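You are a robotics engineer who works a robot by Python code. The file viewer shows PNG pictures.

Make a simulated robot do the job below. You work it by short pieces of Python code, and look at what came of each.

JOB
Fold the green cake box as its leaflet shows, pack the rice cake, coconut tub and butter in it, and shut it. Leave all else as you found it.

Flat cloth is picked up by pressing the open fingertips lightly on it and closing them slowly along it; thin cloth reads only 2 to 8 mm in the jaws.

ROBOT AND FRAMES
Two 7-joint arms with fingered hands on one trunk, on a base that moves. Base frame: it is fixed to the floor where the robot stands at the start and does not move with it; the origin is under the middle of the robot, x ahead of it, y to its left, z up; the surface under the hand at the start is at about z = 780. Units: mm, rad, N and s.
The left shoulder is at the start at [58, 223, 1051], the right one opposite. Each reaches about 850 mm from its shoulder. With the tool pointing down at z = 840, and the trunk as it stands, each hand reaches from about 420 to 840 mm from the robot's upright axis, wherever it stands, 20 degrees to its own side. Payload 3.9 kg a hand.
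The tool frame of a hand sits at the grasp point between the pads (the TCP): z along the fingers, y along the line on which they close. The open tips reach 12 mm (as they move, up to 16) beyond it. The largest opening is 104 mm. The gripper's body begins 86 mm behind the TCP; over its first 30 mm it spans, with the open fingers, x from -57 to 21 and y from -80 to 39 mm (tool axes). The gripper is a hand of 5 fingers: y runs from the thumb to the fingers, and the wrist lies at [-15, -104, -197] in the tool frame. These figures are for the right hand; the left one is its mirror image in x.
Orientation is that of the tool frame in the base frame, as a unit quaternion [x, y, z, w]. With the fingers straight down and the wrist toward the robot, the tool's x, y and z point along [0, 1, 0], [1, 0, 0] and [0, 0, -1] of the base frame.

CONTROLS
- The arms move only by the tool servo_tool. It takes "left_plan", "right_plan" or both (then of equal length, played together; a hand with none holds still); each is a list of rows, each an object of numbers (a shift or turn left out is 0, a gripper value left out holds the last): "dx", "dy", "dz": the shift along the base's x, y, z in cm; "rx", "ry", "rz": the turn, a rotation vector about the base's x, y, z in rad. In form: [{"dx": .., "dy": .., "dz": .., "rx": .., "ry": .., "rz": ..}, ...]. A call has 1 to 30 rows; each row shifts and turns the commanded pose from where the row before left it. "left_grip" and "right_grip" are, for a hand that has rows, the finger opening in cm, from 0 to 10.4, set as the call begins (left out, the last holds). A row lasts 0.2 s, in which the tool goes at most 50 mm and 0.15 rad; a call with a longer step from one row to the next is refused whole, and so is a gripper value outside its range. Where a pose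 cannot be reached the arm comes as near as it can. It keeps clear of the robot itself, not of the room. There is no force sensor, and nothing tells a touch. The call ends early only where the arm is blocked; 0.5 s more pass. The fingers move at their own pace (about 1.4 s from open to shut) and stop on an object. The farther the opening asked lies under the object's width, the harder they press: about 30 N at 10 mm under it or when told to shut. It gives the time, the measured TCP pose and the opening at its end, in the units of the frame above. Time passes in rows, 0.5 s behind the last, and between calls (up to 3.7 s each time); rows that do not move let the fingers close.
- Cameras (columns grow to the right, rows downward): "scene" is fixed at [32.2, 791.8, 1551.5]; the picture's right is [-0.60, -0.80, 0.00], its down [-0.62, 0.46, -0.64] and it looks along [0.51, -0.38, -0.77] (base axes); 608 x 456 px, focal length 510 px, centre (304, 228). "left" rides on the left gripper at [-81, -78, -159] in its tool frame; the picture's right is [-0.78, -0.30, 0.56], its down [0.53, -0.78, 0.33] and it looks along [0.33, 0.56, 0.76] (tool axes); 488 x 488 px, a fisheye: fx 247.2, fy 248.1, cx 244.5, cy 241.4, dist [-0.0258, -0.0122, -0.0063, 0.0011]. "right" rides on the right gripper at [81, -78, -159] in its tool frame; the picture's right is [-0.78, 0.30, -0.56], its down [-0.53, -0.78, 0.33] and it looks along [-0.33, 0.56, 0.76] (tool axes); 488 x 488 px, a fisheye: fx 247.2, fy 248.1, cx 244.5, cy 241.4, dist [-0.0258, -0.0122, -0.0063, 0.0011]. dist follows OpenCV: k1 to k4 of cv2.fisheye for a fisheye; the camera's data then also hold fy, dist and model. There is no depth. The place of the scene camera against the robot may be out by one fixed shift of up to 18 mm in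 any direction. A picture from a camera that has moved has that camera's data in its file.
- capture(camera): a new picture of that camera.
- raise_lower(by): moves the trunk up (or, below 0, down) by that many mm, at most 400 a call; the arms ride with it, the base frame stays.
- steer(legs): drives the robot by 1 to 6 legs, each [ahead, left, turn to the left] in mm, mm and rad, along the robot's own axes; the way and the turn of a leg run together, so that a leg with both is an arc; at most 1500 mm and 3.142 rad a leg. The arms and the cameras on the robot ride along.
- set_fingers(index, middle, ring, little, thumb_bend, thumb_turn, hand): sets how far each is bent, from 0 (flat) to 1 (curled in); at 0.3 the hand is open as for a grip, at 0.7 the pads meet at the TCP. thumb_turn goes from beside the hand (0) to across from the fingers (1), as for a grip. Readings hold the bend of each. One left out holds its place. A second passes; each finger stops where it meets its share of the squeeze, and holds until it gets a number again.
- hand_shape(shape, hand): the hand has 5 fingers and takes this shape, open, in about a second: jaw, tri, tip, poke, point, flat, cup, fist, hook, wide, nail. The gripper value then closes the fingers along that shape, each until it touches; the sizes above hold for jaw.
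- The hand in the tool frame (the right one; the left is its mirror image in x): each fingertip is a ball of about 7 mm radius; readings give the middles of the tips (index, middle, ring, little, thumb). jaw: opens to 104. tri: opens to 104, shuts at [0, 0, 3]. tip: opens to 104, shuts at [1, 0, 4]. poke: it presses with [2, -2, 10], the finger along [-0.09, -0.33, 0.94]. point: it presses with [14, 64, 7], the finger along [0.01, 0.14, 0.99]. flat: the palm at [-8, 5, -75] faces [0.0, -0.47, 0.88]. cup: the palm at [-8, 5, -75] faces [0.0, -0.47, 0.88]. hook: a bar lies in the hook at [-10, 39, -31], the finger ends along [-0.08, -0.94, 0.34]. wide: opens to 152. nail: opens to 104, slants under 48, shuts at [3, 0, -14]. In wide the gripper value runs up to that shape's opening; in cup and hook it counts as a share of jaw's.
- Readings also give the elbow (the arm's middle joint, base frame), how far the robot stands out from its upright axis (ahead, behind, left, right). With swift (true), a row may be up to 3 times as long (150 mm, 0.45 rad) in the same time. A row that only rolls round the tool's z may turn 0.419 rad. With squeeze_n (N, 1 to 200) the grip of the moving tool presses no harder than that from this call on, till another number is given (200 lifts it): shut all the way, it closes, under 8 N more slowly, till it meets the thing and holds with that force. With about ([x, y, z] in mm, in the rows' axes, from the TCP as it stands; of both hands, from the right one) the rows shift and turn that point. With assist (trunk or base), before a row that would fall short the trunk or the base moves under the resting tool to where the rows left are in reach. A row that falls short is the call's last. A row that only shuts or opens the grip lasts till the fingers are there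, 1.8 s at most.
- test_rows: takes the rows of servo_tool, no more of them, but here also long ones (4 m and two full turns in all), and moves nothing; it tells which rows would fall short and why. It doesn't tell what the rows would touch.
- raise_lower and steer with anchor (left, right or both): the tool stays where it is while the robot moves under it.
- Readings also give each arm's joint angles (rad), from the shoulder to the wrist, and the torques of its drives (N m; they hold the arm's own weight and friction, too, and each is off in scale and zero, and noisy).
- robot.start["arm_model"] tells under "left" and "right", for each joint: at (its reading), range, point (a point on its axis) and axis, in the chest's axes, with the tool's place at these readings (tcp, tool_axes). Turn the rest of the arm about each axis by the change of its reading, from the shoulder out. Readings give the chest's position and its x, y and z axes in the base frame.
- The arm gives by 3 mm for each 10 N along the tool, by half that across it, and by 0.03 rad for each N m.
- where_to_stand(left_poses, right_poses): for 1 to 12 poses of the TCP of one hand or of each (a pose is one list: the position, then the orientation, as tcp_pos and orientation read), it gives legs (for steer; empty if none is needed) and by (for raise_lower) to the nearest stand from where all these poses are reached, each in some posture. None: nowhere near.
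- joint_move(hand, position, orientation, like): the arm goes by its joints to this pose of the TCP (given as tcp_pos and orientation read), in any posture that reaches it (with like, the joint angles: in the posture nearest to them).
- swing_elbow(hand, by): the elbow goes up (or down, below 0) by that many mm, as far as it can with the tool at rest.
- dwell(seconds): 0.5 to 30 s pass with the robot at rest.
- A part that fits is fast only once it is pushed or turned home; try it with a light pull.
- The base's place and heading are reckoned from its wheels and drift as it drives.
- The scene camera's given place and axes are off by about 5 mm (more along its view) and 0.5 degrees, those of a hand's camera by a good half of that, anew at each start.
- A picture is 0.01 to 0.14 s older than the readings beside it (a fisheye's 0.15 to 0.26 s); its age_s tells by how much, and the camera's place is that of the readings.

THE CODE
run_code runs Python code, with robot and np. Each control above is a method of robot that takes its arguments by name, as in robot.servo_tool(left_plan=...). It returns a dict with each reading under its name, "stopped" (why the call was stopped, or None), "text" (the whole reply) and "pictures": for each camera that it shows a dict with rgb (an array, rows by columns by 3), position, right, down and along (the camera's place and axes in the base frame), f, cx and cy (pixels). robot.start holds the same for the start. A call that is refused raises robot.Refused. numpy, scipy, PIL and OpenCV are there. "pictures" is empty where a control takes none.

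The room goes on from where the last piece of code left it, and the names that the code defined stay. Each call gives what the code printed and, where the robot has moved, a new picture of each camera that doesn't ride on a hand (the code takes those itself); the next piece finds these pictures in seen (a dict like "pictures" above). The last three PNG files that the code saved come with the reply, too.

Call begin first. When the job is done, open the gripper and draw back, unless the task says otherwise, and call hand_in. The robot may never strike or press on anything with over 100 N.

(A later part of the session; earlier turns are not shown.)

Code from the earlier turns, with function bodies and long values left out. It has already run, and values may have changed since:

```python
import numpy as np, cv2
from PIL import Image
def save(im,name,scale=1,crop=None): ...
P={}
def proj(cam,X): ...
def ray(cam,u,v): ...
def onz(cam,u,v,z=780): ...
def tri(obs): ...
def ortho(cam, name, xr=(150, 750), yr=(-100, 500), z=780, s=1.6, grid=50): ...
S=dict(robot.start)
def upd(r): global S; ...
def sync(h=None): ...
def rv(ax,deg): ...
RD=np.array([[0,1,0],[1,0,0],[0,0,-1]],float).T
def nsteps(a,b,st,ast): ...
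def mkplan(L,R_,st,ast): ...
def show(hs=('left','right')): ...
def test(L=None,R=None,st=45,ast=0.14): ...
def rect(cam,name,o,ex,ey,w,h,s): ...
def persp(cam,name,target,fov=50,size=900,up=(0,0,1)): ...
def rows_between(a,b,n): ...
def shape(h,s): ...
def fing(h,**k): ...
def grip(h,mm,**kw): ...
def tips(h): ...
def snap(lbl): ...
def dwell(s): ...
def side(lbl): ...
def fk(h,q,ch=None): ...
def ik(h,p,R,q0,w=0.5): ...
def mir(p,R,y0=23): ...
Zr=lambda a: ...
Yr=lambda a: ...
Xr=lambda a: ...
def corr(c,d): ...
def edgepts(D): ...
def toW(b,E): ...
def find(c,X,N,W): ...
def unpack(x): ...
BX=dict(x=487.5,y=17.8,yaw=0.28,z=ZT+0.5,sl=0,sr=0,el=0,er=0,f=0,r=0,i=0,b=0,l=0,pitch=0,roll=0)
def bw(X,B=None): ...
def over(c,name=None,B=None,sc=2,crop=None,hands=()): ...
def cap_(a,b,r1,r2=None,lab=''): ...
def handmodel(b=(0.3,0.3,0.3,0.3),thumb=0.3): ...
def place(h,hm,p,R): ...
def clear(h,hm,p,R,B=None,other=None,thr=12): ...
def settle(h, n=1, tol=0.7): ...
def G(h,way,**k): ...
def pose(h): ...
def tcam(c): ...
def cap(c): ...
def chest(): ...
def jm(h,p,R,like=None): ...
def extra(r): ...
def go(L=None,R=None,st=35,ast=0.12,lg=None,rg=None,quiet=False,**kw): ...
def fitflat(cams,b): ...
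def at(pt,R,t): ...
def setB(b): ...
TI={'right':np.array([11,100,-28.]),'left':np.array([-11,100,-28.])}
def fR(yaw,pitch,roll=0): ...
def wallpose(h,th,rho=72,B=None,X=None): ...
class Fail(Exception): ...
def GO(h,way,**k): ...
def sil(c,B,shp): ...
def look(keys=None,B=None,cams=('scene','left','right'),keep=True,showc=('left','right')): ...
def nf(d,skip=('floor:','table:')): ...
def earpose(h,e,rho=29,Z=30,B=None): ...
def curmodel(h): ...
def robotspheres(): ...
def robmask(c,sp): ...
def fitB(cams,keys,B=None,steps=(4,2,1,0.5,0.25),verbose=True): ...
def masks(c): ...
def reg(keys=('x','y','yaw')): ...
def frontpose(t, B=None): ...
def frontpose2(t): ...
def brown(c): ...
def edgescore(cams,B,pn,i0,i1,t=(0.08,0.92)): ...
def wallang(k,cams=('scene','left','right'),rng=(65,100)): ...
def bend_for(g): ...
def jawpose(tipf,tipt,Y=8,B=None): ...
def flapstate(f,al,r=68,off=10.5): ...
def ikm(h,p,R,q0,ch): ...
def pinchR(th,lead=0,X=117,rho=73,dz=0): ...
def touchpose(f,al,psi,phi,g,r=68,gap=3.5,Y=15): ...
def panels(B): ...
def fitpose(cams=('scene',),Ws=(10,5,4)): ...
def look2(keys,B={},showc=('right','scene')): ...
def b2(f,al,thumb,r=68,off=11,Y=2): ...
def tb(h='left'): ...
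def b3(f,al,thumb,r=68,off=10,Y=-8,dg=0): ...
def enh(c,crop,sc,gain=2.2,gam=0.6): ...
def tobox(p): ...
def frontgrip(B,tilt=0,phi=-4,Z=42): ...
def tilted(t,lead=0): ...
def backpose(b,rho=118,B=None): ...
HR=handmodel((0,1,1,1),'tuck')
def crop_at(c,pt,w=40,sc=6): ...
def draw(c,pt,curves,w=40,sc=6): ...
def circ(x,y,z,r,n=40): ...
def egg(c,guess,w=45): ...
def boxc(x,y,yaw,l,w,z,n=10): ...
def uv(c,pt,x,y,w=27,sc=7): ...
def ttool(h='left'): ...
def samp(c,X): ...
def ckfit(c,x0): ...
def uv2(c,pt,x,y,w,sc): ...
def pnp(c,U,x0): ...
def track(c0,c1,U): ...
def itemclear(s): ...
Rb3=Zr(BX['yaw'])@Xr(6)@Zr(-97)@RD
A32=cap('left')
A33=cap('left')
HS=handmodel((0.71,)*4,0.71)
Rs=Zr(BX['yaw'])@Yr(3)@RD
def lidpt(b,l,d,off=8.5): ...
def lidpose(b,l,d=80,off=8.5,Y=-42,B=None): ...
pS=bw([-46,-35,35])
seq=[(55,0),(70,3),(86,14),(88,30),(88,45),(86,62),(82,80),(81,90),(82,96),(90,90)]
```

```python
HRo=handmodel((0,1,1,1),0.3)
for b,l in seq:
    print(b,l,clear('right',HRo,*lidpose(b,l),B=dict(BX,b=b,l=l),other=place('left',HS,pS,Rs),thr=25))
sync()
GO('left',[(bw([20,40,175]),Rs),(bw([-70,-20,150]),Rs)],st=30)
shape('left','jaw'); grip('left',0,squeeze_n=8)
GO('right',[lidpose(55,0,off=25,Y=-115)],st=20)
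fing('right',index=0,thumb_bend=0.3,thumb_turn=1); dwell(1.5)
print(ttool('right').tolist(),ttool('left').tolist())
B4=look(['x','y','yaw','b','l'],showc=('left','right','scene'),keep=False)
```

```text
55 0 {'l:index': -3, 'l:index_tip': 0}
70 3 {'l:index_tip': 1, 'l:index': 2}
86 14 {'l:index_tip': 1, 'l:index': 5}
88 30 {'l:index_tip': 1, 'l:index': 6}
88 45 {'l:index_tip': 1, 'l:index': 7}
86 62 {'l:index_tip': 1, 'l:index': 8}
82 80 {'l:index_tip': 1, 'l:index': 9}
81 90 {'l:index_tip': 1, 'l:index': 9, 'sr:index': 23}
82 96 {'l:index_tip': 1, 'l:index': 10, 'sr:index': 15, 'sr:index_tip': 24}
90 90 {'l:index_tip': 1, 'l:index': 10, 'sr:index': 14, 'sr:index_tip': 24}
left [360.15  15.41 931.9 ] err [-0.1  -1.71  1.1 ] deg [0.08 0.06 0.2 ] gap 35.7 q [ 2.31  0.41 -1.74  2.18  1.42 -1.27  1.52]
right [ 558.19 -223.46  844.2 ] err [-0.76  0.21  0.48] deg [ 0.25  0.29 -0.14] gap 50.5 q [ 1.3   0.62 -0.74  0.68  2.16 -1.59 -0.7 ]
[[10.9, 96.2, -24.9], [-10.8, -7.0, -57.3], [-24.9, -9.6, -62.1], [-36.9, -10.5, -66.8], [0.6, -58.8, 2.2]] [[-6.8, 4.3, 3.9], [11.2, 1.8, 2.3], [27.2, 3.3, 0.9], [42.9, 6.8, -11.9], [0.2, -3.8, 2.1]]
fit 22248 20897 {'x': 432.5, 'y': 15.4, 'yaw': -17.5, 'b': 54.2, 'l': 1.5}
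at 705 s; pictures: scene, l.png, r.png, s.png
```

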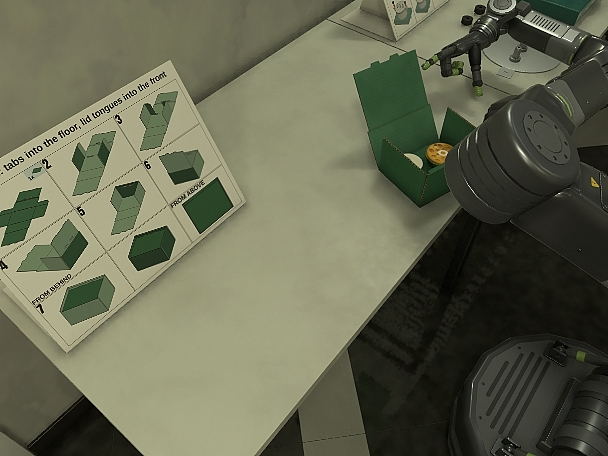

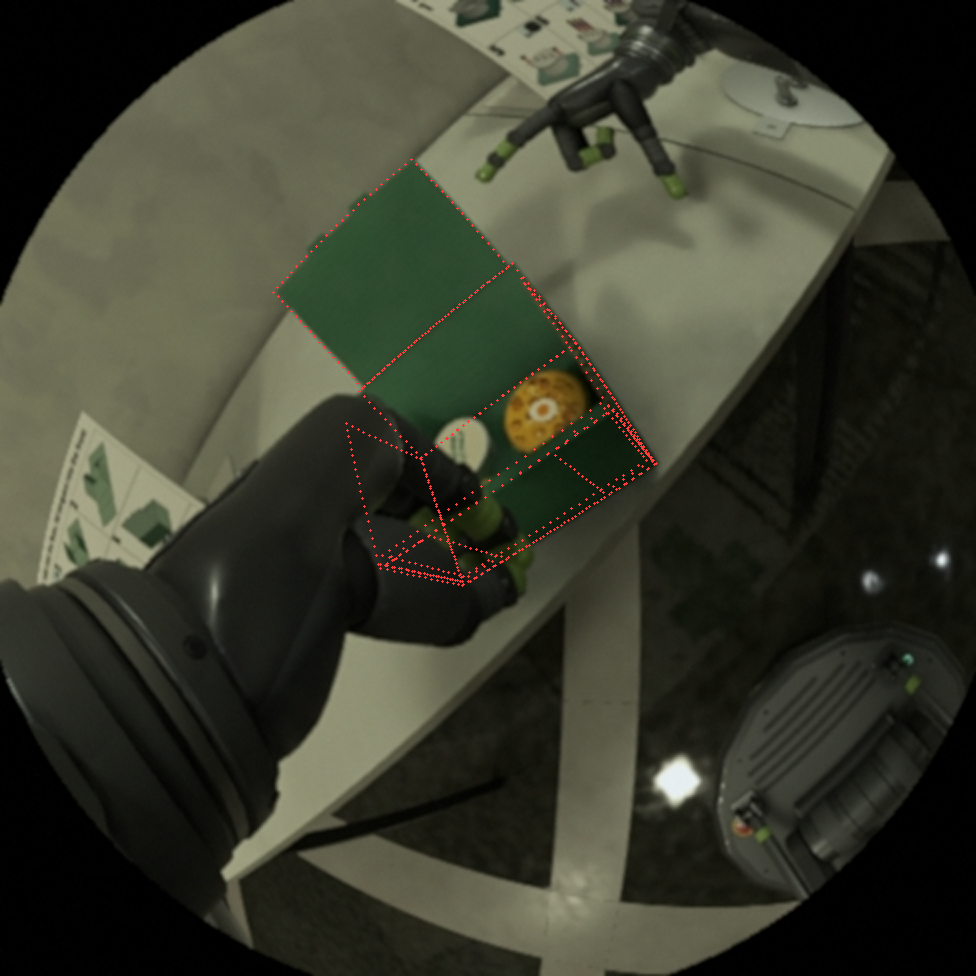

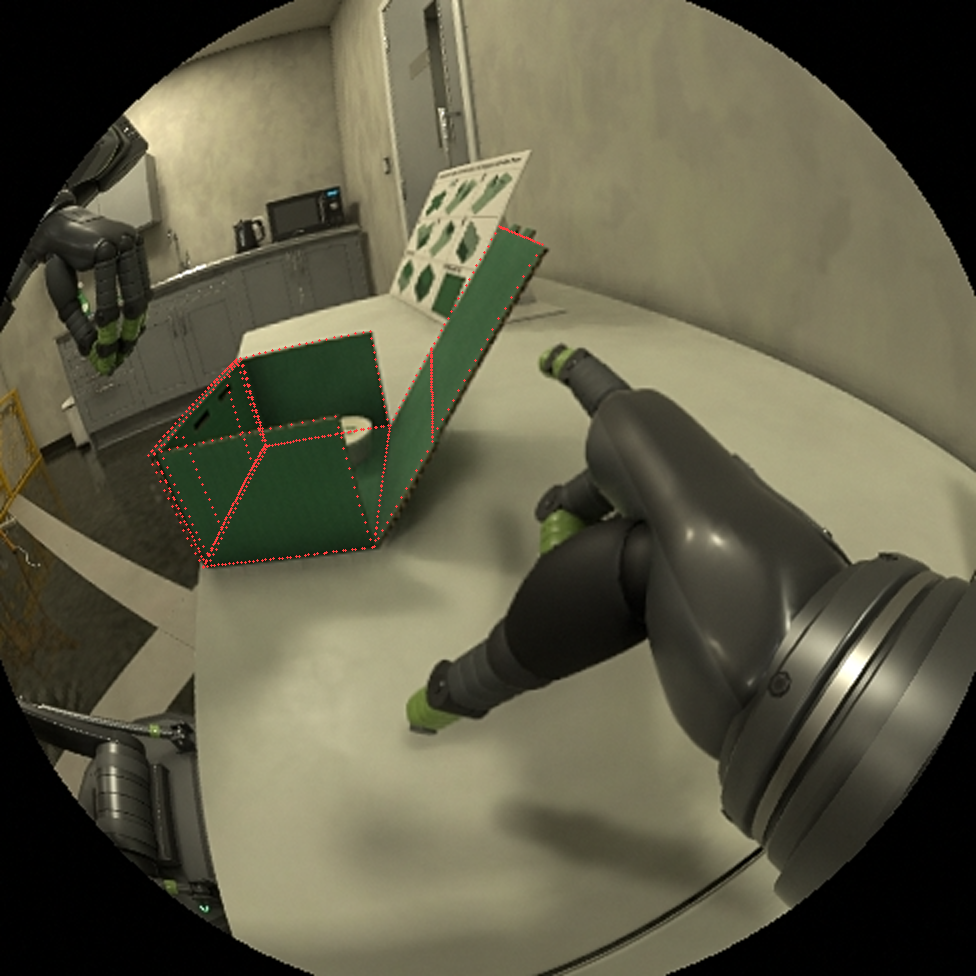

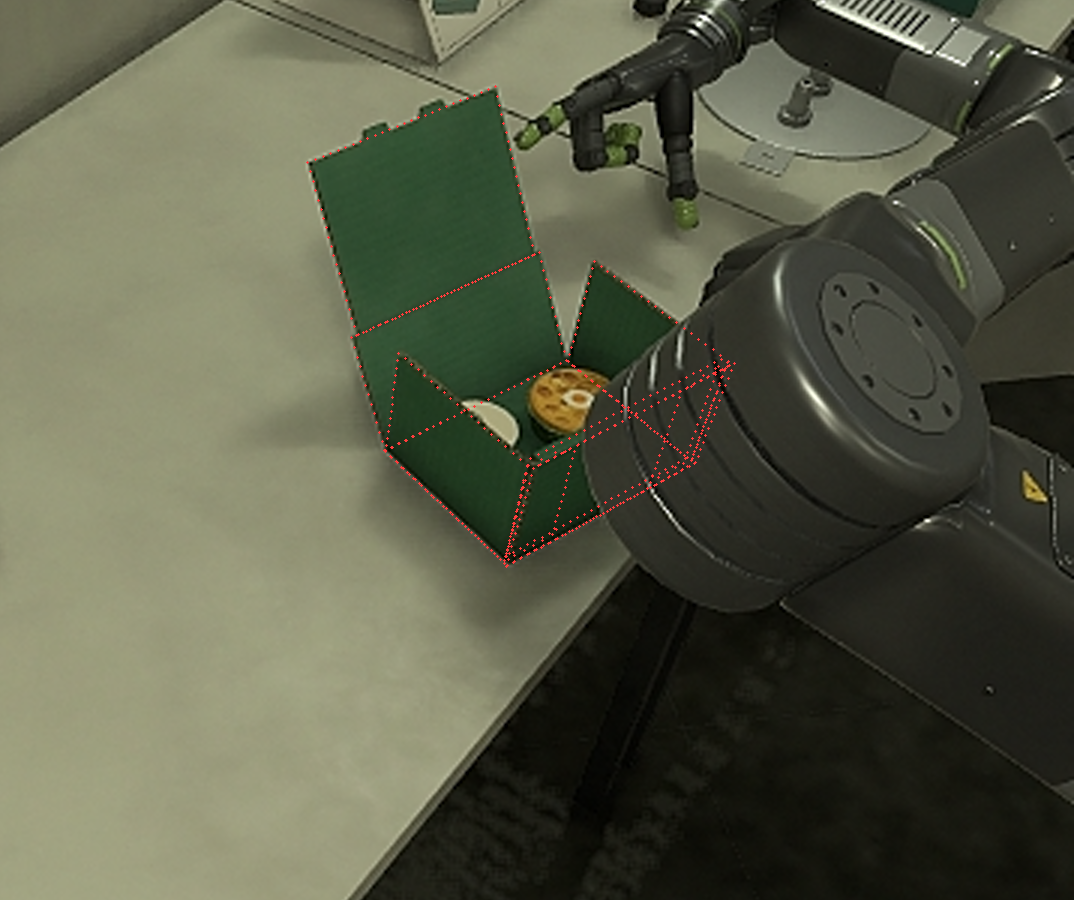

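```python
BX.update(x=432.7,y=15,yaw=-17.8,b=54.5,l=1)
Rs=Zr(BX['yaw'])@Yr(3)@RD
GO('left',[(bw([-70,-35,100]),Rs),(bw([-62,-35,35]),Rs)],st=25); settle('left')
GO('left',[(bw([-49,-35,35]),Rs)],st=5); print(tobox(pose('left')[0]))
cap('right'); cap('left')
def rectbox(c,o,ea,eb,na,nb,sc=6):
    a,b=np.meshgrid(np.arange(na*sc)/sc,np.arange(nb*sc)/sc); X=np.array(o)+a[...,None]*np.array(ea)+b[...,None]*np.array(eb)
    W=X.reshape(-1,3)@Zr(BX['yaw']).T+bw([0,0,0]); u=proj(c,W).reshape(*a.shape,2).astype(np.float32)
    im=cv2.remap(c['rgb'].astype(np.uint8),u[...,0],u[...,1],cv2.INTER_CUBIC); return (np.clip(im/255.,0,1)**0.55*255*1.2).clip(0,255).astype(np.uint8)
im=rectbox(P['right'],[9.3,-90,110],[0,1,0],[0,0,-1],180,60)
for Z in (80,86,93.5): im[int((110-Z)*6),::8]=(255,0,0)
for Y in (-36,-14,14,36): im[::8,int((Y+90)*6)]=(255,0,0)
Image.fromarray(im).save('i.png')
Image.fromarray(enh(P['right'],(20,110,240,310),4)).save('r.png'); over(P['left'],'l.png')
```

```text
left [362.56   1.01 816.3 ] err [-0.41  0.38  0.5 ] deg [ 0.22  0.27 -0.1 ] gap 0.0 q [ 2.07  0.3  -1.93  2.19  1.04 -1.22  1.74]
left [376.97  -4.01 815.4 ] err [ 1.63 -0.66 -0.4 ] deg [-0.11 -0.05  0.39] gap 0.0 q [ 2.05  0.29 -1.93  2.15  1.03 -1.21  1.72]
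[-47.25 -35.14  34.6 ]
at 709 s; pictures: scene, i.png, r.png, l.png
```

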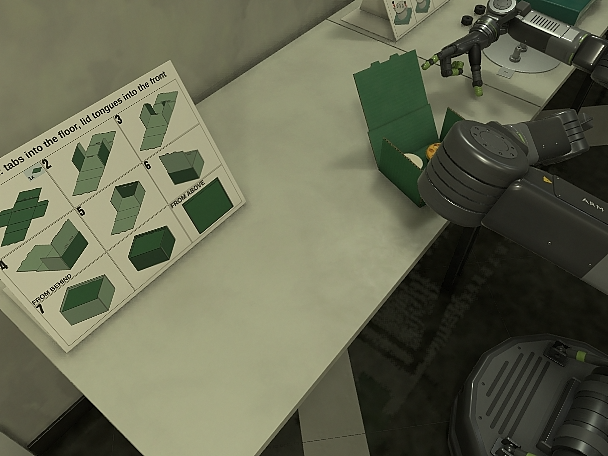

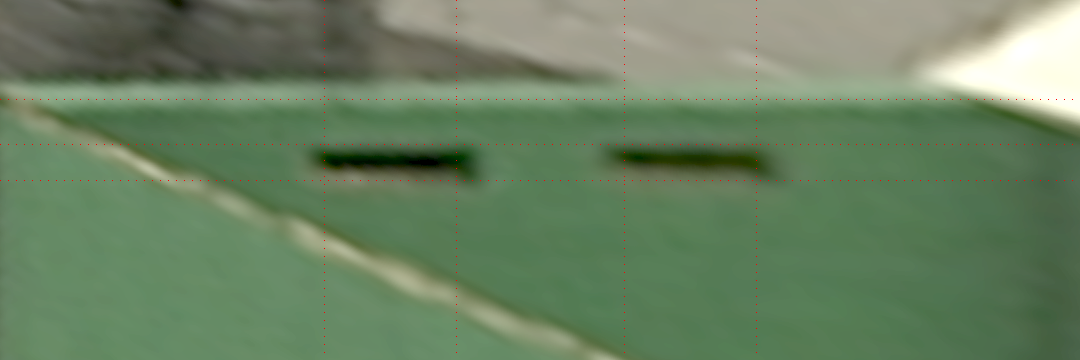

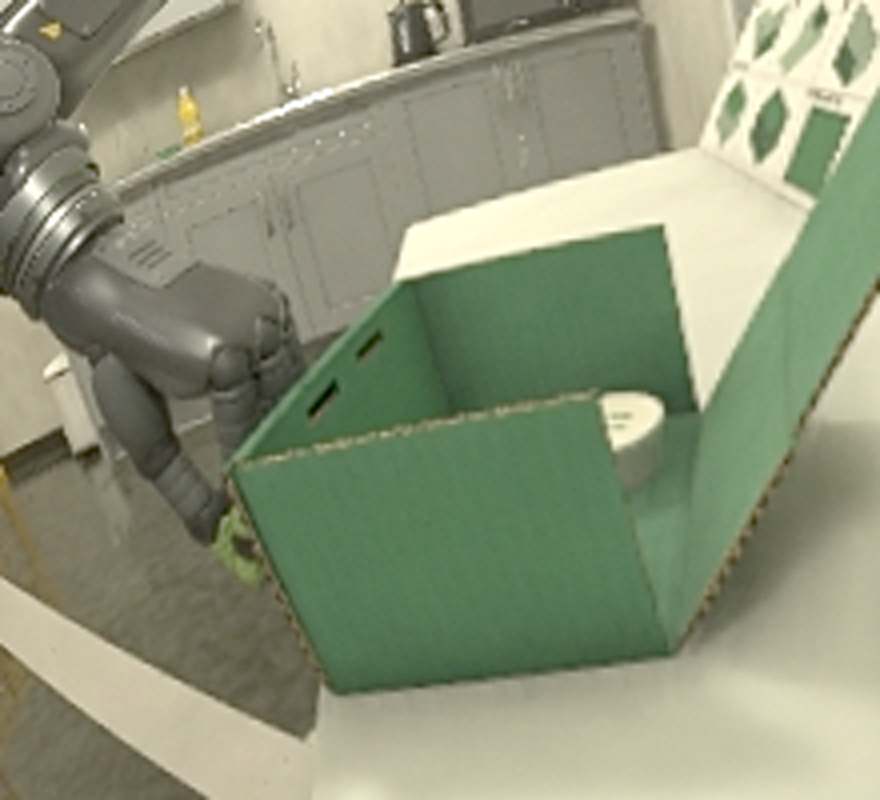

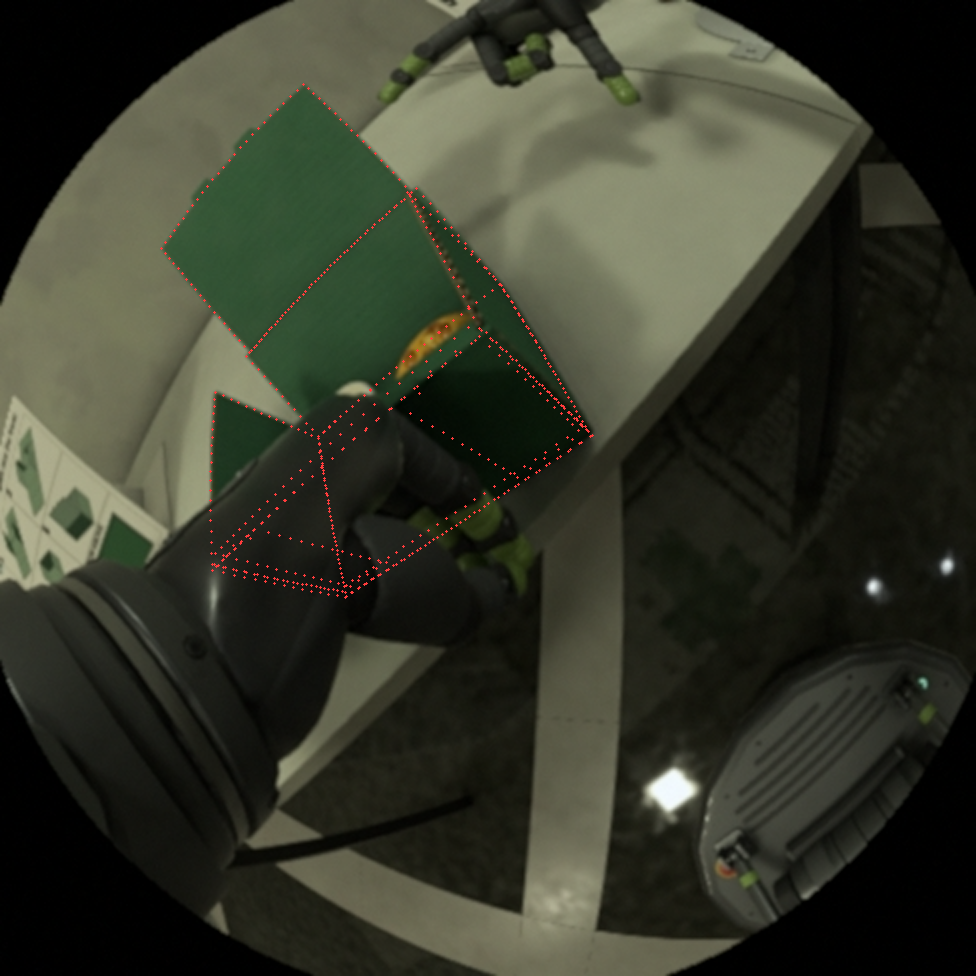

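```python
R0c=cap('right')
def shiftpx(c0,c1,pts):
    g0=cv2.cvtColor(c0['rgb'].astype(np.uint8),cv2.COLOR_RGB2GRAY); g1=cv2.cvtColor(c1['rgb'].astype(np.uint8),cv2.COLOR_RGB2GRAY)
    U=proj(c0,np.array([bw(q) for q in pts])).astype(np.float32)
    o,st,er=cv2.calcOpticalFlowPyrLK(g0,g1,U,None,winSize=(15,15),maxLevel=2); return np.round(o-U,1)
cpts=[[129,-86.5,0],[128,86.5,91.6]]
for X in (-46,-43,-40,-37):
    GO('left',[(bw([X,-35,35]),Rs)],quiet=True); c=cap('right'); d=shiftpx(R0c,c,cpts); print(X,tobox(pose('left')[0]),d.tolist())
    if np.abs(d).max()>0.7: break
Image.fromarray(enh(P['right'],(20,110,240,310),4)).save('r.png')
```

```text
-46 [-46.42 -35.48  33.4 ] [[-0.10000000149011612, -0.20000000298023224], [-0.10000000149011612, 0.0]]
-43 [-42.66 -36.33  34.3 ] [[0.10000000149011612, 0.10000000149011612], [0.0, -0.10000000149011612]]
-40 [-40.7  -35.59  34.1 ] [[4.5, -1.7999999523162842], [2.200000047683716, -1.2000000476837158]]
at 710 s; pictures: scene, r.png
```

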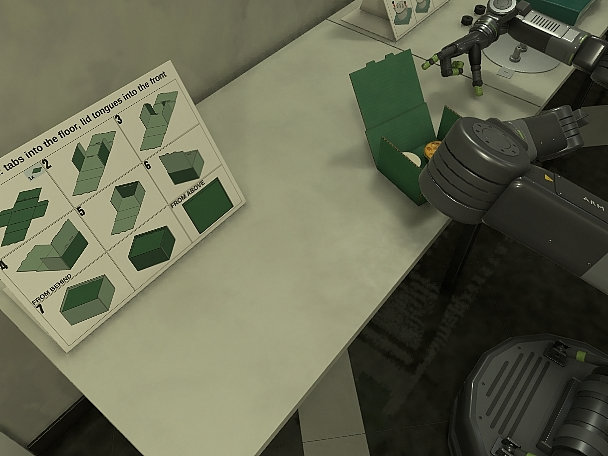

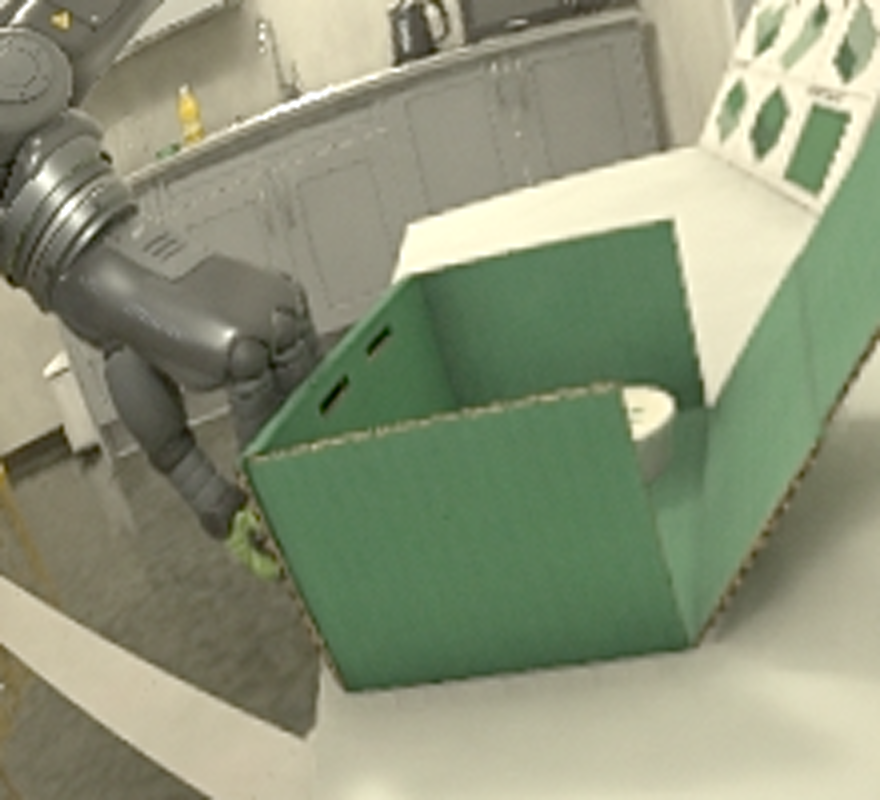

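```python
B4=look(['x','y','yaw','b','l'],B=dict(x=436,yaw=-16.5),showc=())
print(clear('left',HS,*pose('left'),thr=4))
TI['right']=np.array([11,97,-25.5])
GO('right',[lidpose(55,0,off=25,Y=-80),lidpose(55,0,off=22)],st=15)
GO('right',[lidpose(55,0),lidpose(62,1),lidpose(70,3),lidpose(77,6)],st=10,ast=0.07)
B4=look(['x','y','yaw','b','l'],B=dict(b=76,l=5),showc=('left','right'))
def onlid(B=None):
    B=B or BX; q=tb('right')[0]; a=np.radians(B['b']); f=np.radians(B['b']+B['l']); v=np.array([q[0]-129.3-83.5*np.cos(a),q[2]-83.5*np.sin(a)])
    return dict(d=round(float(v@[np.cos(f),np.sin(f)]),1),off=round(float(v@[np.sin(f),-np.cos(f)]),1),Y=round(float(q[1]),1),tip=ttool('right')[0].tolist(),tongue=np.round(lidpt(B['b'],B['l'],127.4,0),1).tolist())
print(onlid())
```

```text
fit 20471 13530 {'x': 438.2, 'y': 11.0, 'yaw': -16.5, 'b': 54.5, 'l': 0.0}
{'f:little': 2, 'r:little': 2, 'f:ring': 3, 'r:ring': 3, 'f:middle': 4, 'f:index': 4, 'r:middle': 4}
right [ 593.41 -152.45  847.6 ] err [ 1.3  -0.17 -0.36] deg [-0.02  0.15 -0.29] gap 142.9 q [ 1.4   0.42 -0.76  0.5   2.09 -1.56 -0.73]
right [ 530.2  -145.64  891.5 ] err [ 0.38 -0.92 -0.07] deg [-0.13  0.05 -0.26] gap 145.3 q [ 1.36  0.57 -0.81  0.92  2.14 -1.6  -0.51]
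fit 25840 21282 {'x': 438.0, 'y': 11.8, 'yaw': -17.5, 'b': 78.0, 'l': 4.8}
{'d': 80.9, 'off': 12.2, 'Y': -39.9, 'tip': [11.3, 97.9, -26.2], 'tongue': [162.7, 208.1]}
at 715 s; pictures: scene, l.png, r.png
```

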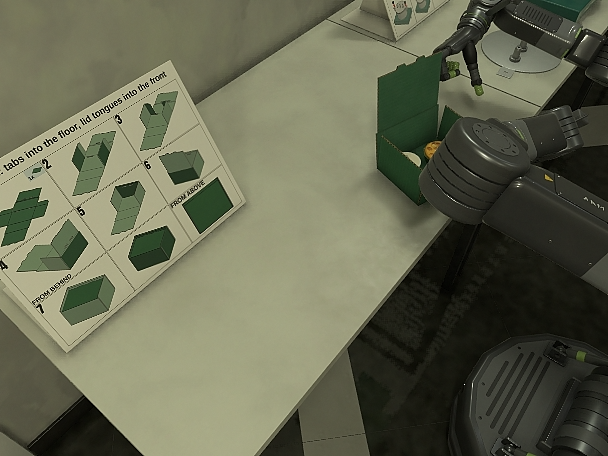

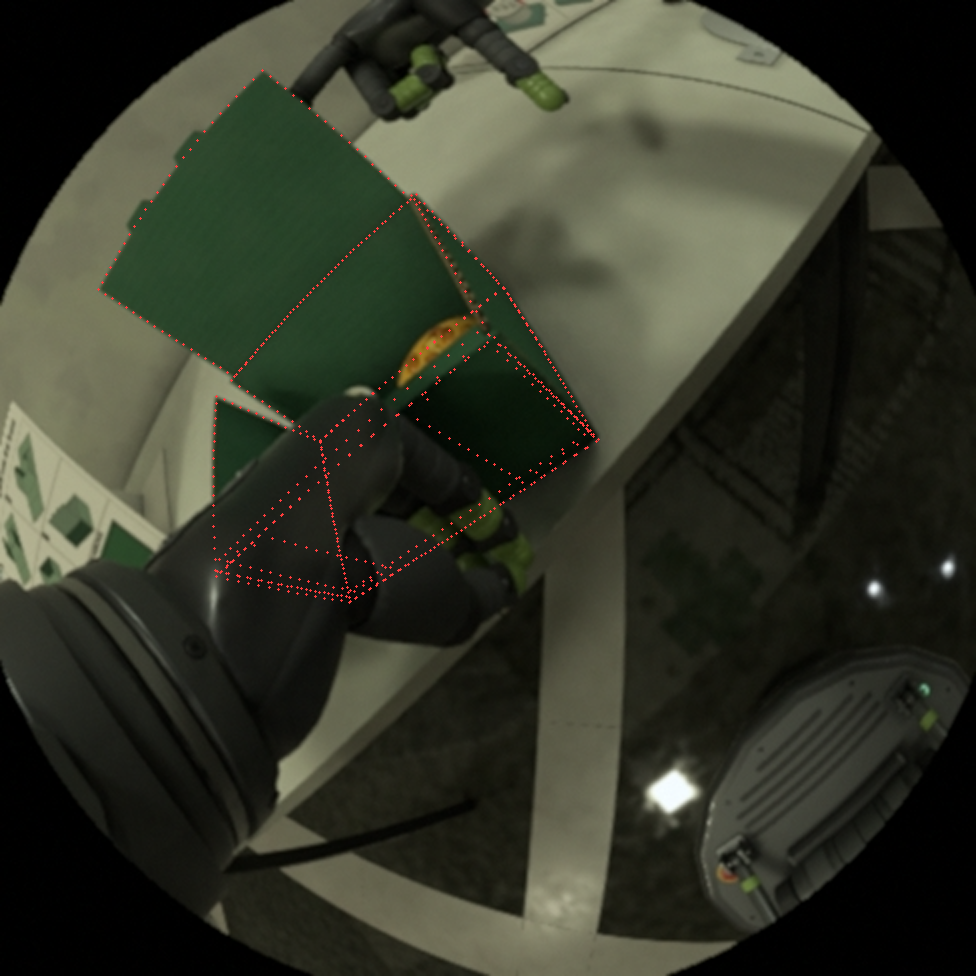

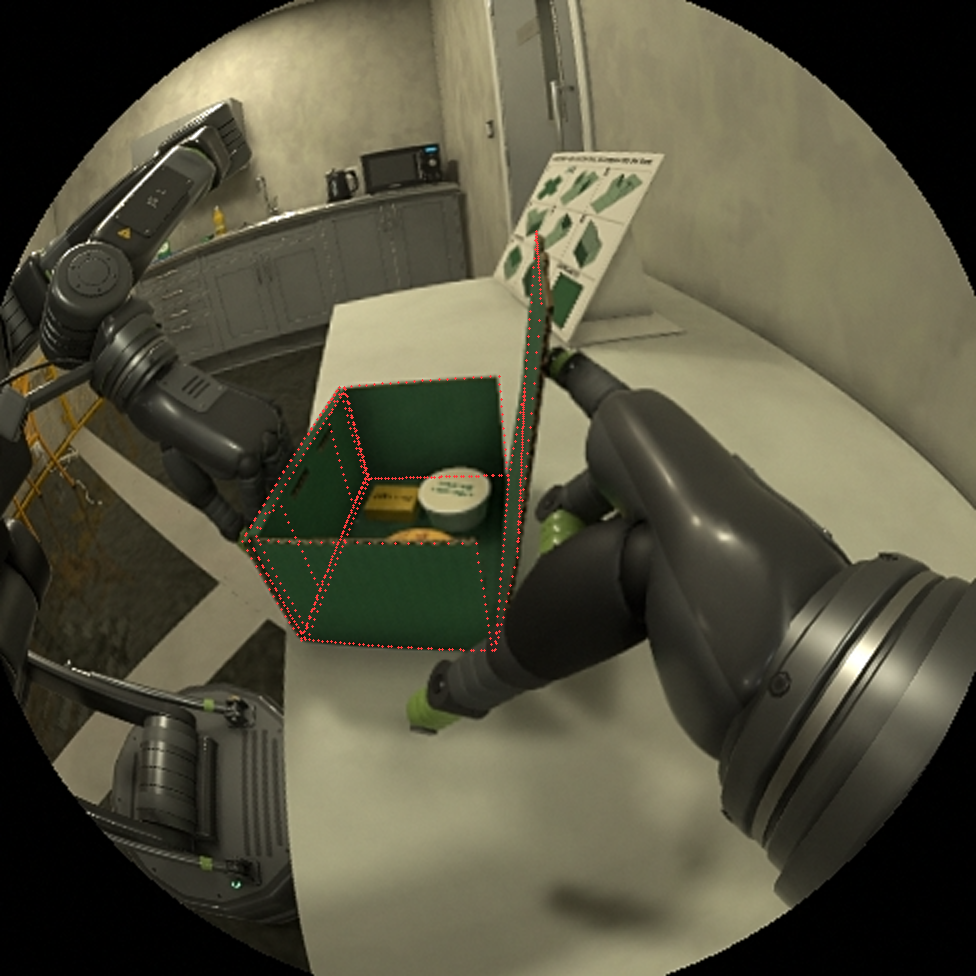

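```python
GO('right',[lidpose(b,l) for b,l in ((83,11),(86,19),(87,27),(87,36))],st=9,ast=0.07)
B4=look(['x','y','yaw','b','l','pitch'],B=dict(b=88,l=33),showc=('left','right'))
print(onlid())
```

```text
right [ 466.57 -130.07  892.3 ] err [0.56 1.84 0.38] deg [ 0.13 -0.02 -0.51] gap 144.0 q [ 1.26  0.81 -0.82  1.51  2.03 -1.36 -0.29]
fit 28983 26884 {'x': 436.5, 'y': 11.2, 'yaw': -17.1, 'b': 88.8, 'l': 30.5, 'pitch': 2.2}
{'d': 80.1, 'off': 8.2, 'Y': -40.1, 'tip': [11.8, 97.4, -26.9], 'tongue': [68.9, 194.6]}
at 718 s; pictures: scene, l.png, r.png
```

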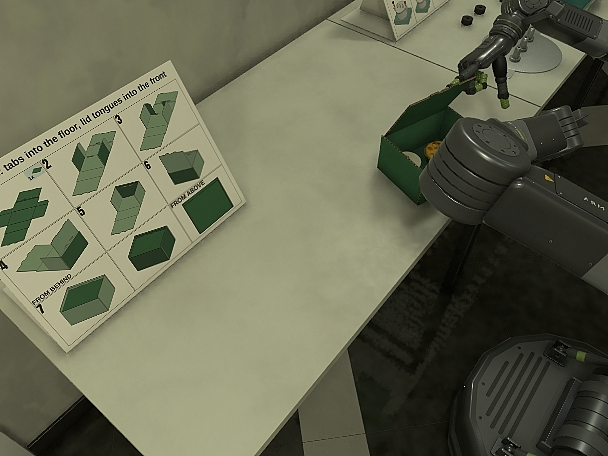

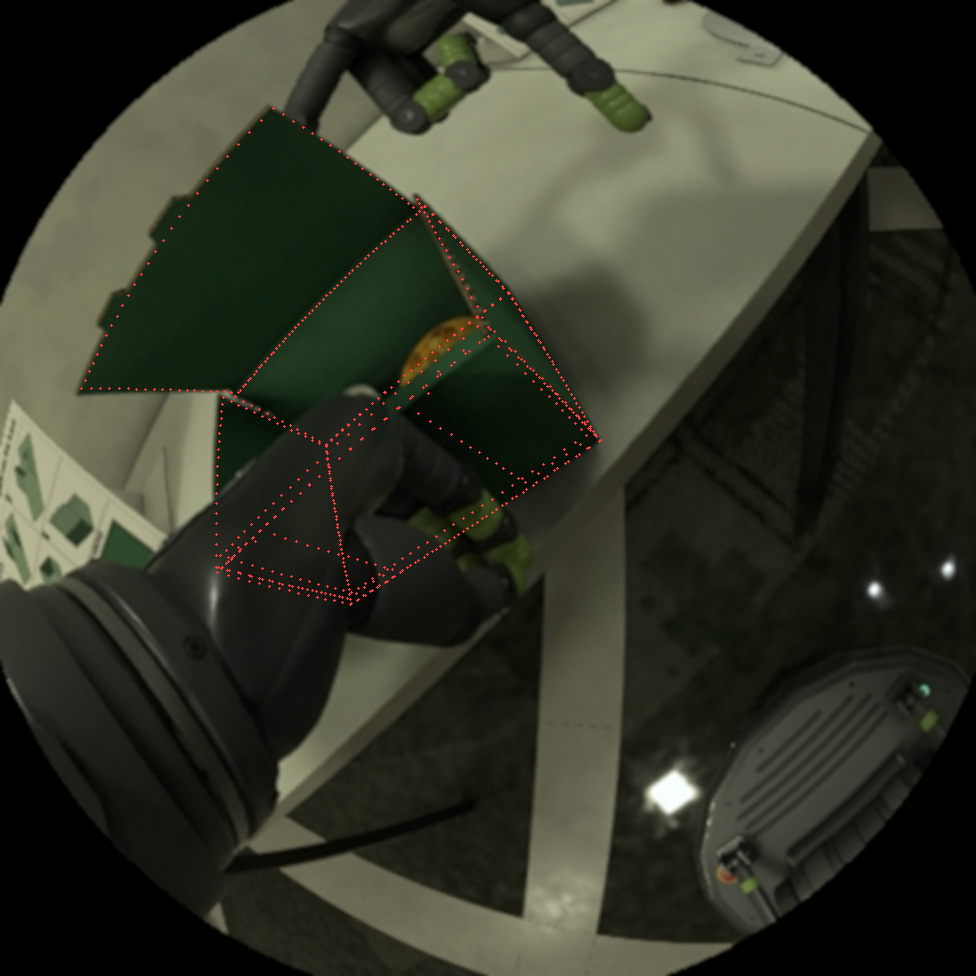

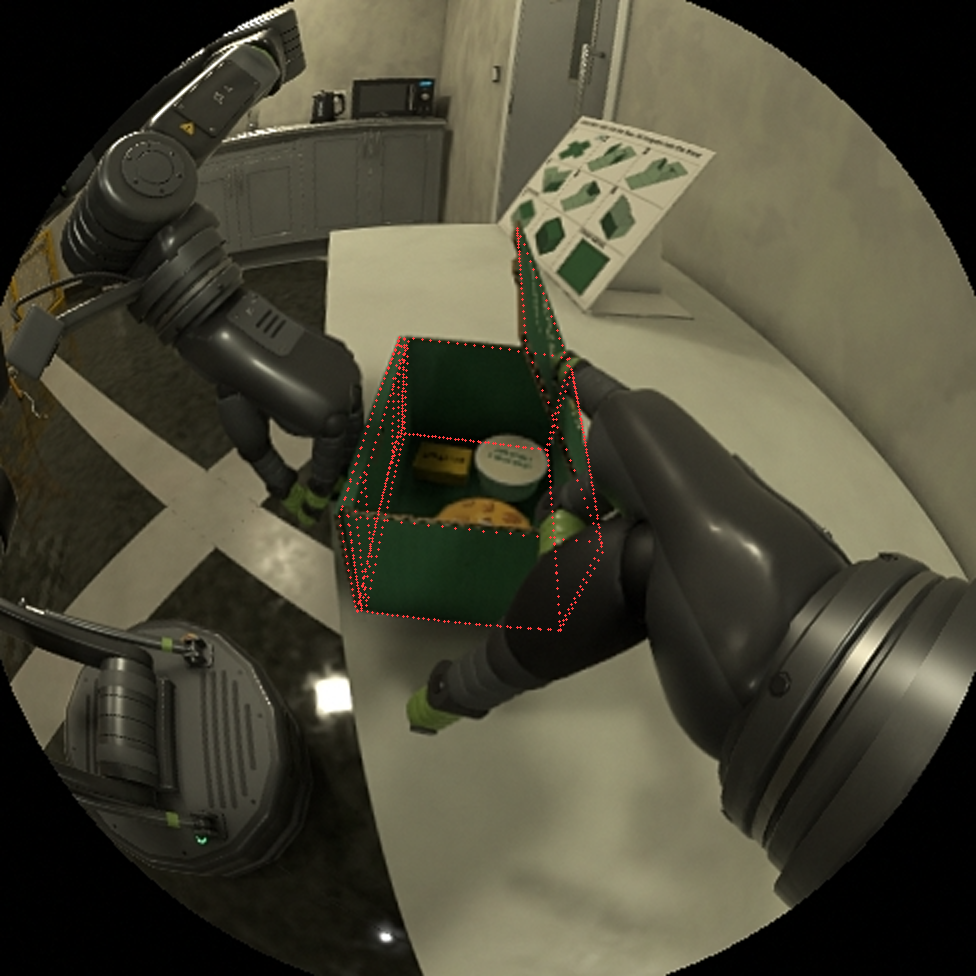

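```python
BX.update(x=438,y=11.5,yaw=-17.3,pitch=0)
GO('right',[lidpose(b,l) for b,l in ((86,45),(85,54),(84,63),(83,71))],st=9,ast=0.07)
B4=look(['x','y','yaw','b','l'],B=dict(b=86,l=66),showc=('left','right'),keep=False)
print(onlid(B4))
over(P['scene'],'s.png',B4,sc=4,crop=(350,60,530,230))
```

```text
right [ 448.01 -127.64  865.2 ] err [1.41 0.42 1.82] deg [ 0.1   0.16 -0.59] gap 138.8 q [ 1.2   0.91 -0.85  1.76  1.83 -1.2  -0.24]
fit 33359 27071 {'x': 439.0, 'y': 10.5, 'yaw': -20.9, 'b': 86.0, 'l': 67.0}
{'d': 80.7, 'off': 5.7, 'Y': -43.9, 'tip': [16.8, 92.3, -21.6], 'tongue': [21.6, 141.1]}
at 720 s; pictures: scene, l.png, r.png, s.png
```

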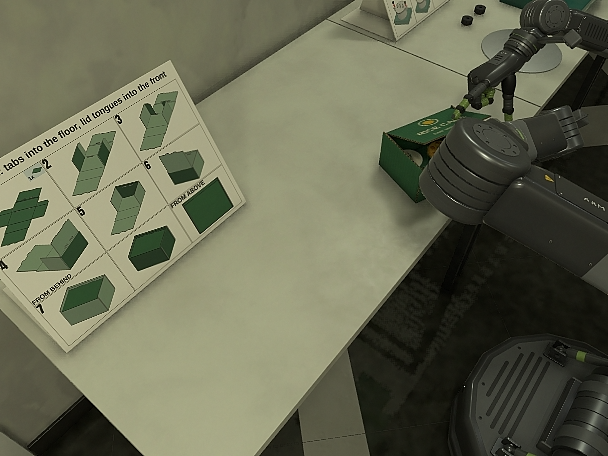

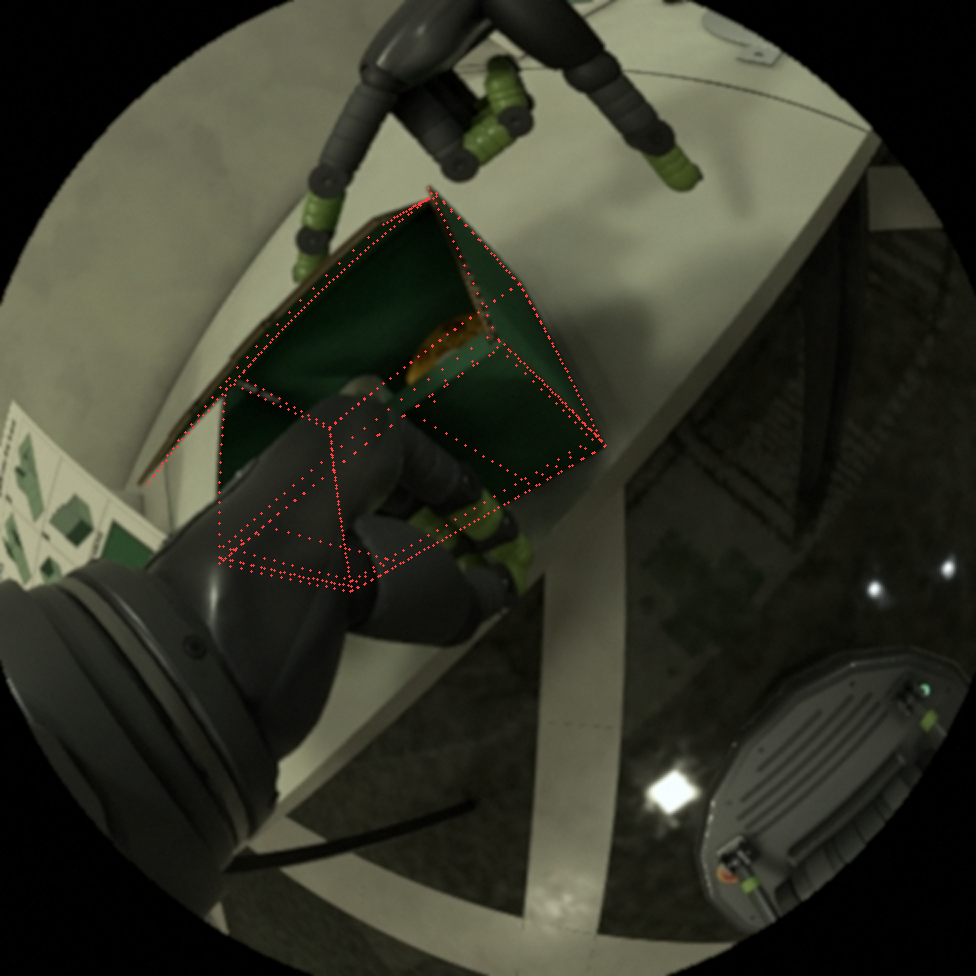

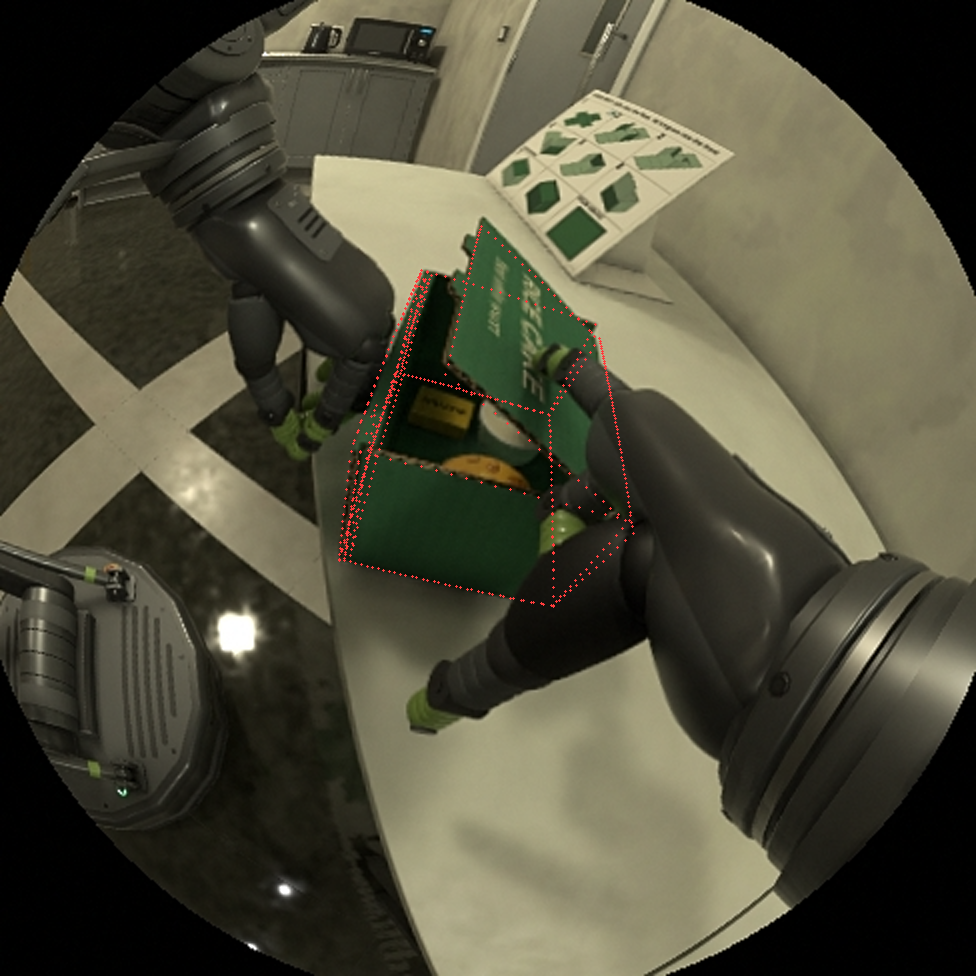

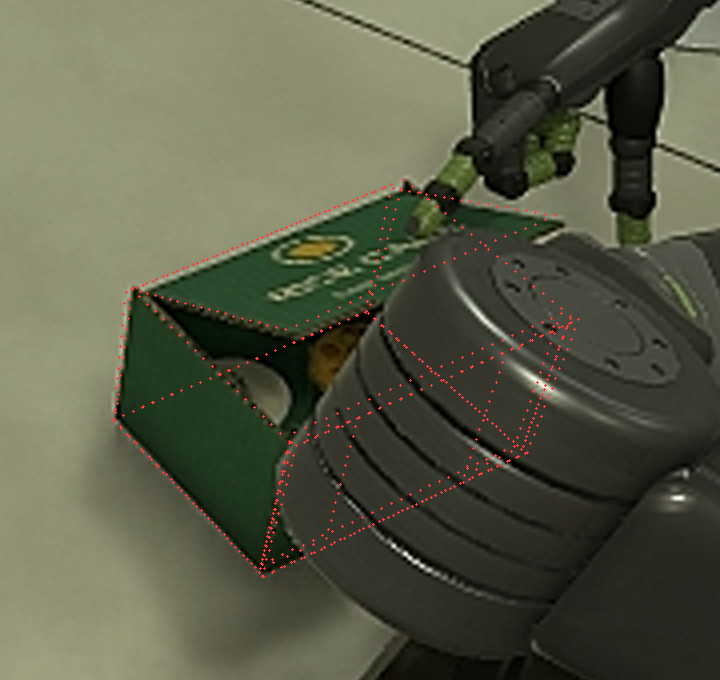

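```python
Image.fromarray(enh(P['scene'],(365,95,505,205),7)).save('s.png')
Image.fromarray(enh(P['left'],(60,70,310,260),4)).save('l.png')
Image.fromarray(enh(P['right'],(160,95,330,310),4)).save('r.png')
print(S['right_bend'],S['right_joint torques'])
for cams in (['scene'],['left'],['right']):
    fitB([P[c] for c in cams],['x','y','yaw','b','l'],B4)
```

```text
[0.04, 1.0, 1.0, 1.0, 0.32, 0.97] [20.01, 2.56, 4.85, 3.74, 1.03, 0.02, 0.07]
fit 3616 2621 {'x': 432.0, 'y': 12.0, 'yaw': -21.7, 'b': 86.0, 'l': 67.2}
fit 6677 6677 {'x': 439.0, 'y': 10.5, 'yaw': -20.9, 'b': 86.0, 'l': 67.0}
fit 16586 16159 {'x': 441.0, 'y': 10.5, 'yaw': -21.0, 'b': 86.0, 'l': 67.0}
at 720 s; pictures: s.png, l.png, r.png
```

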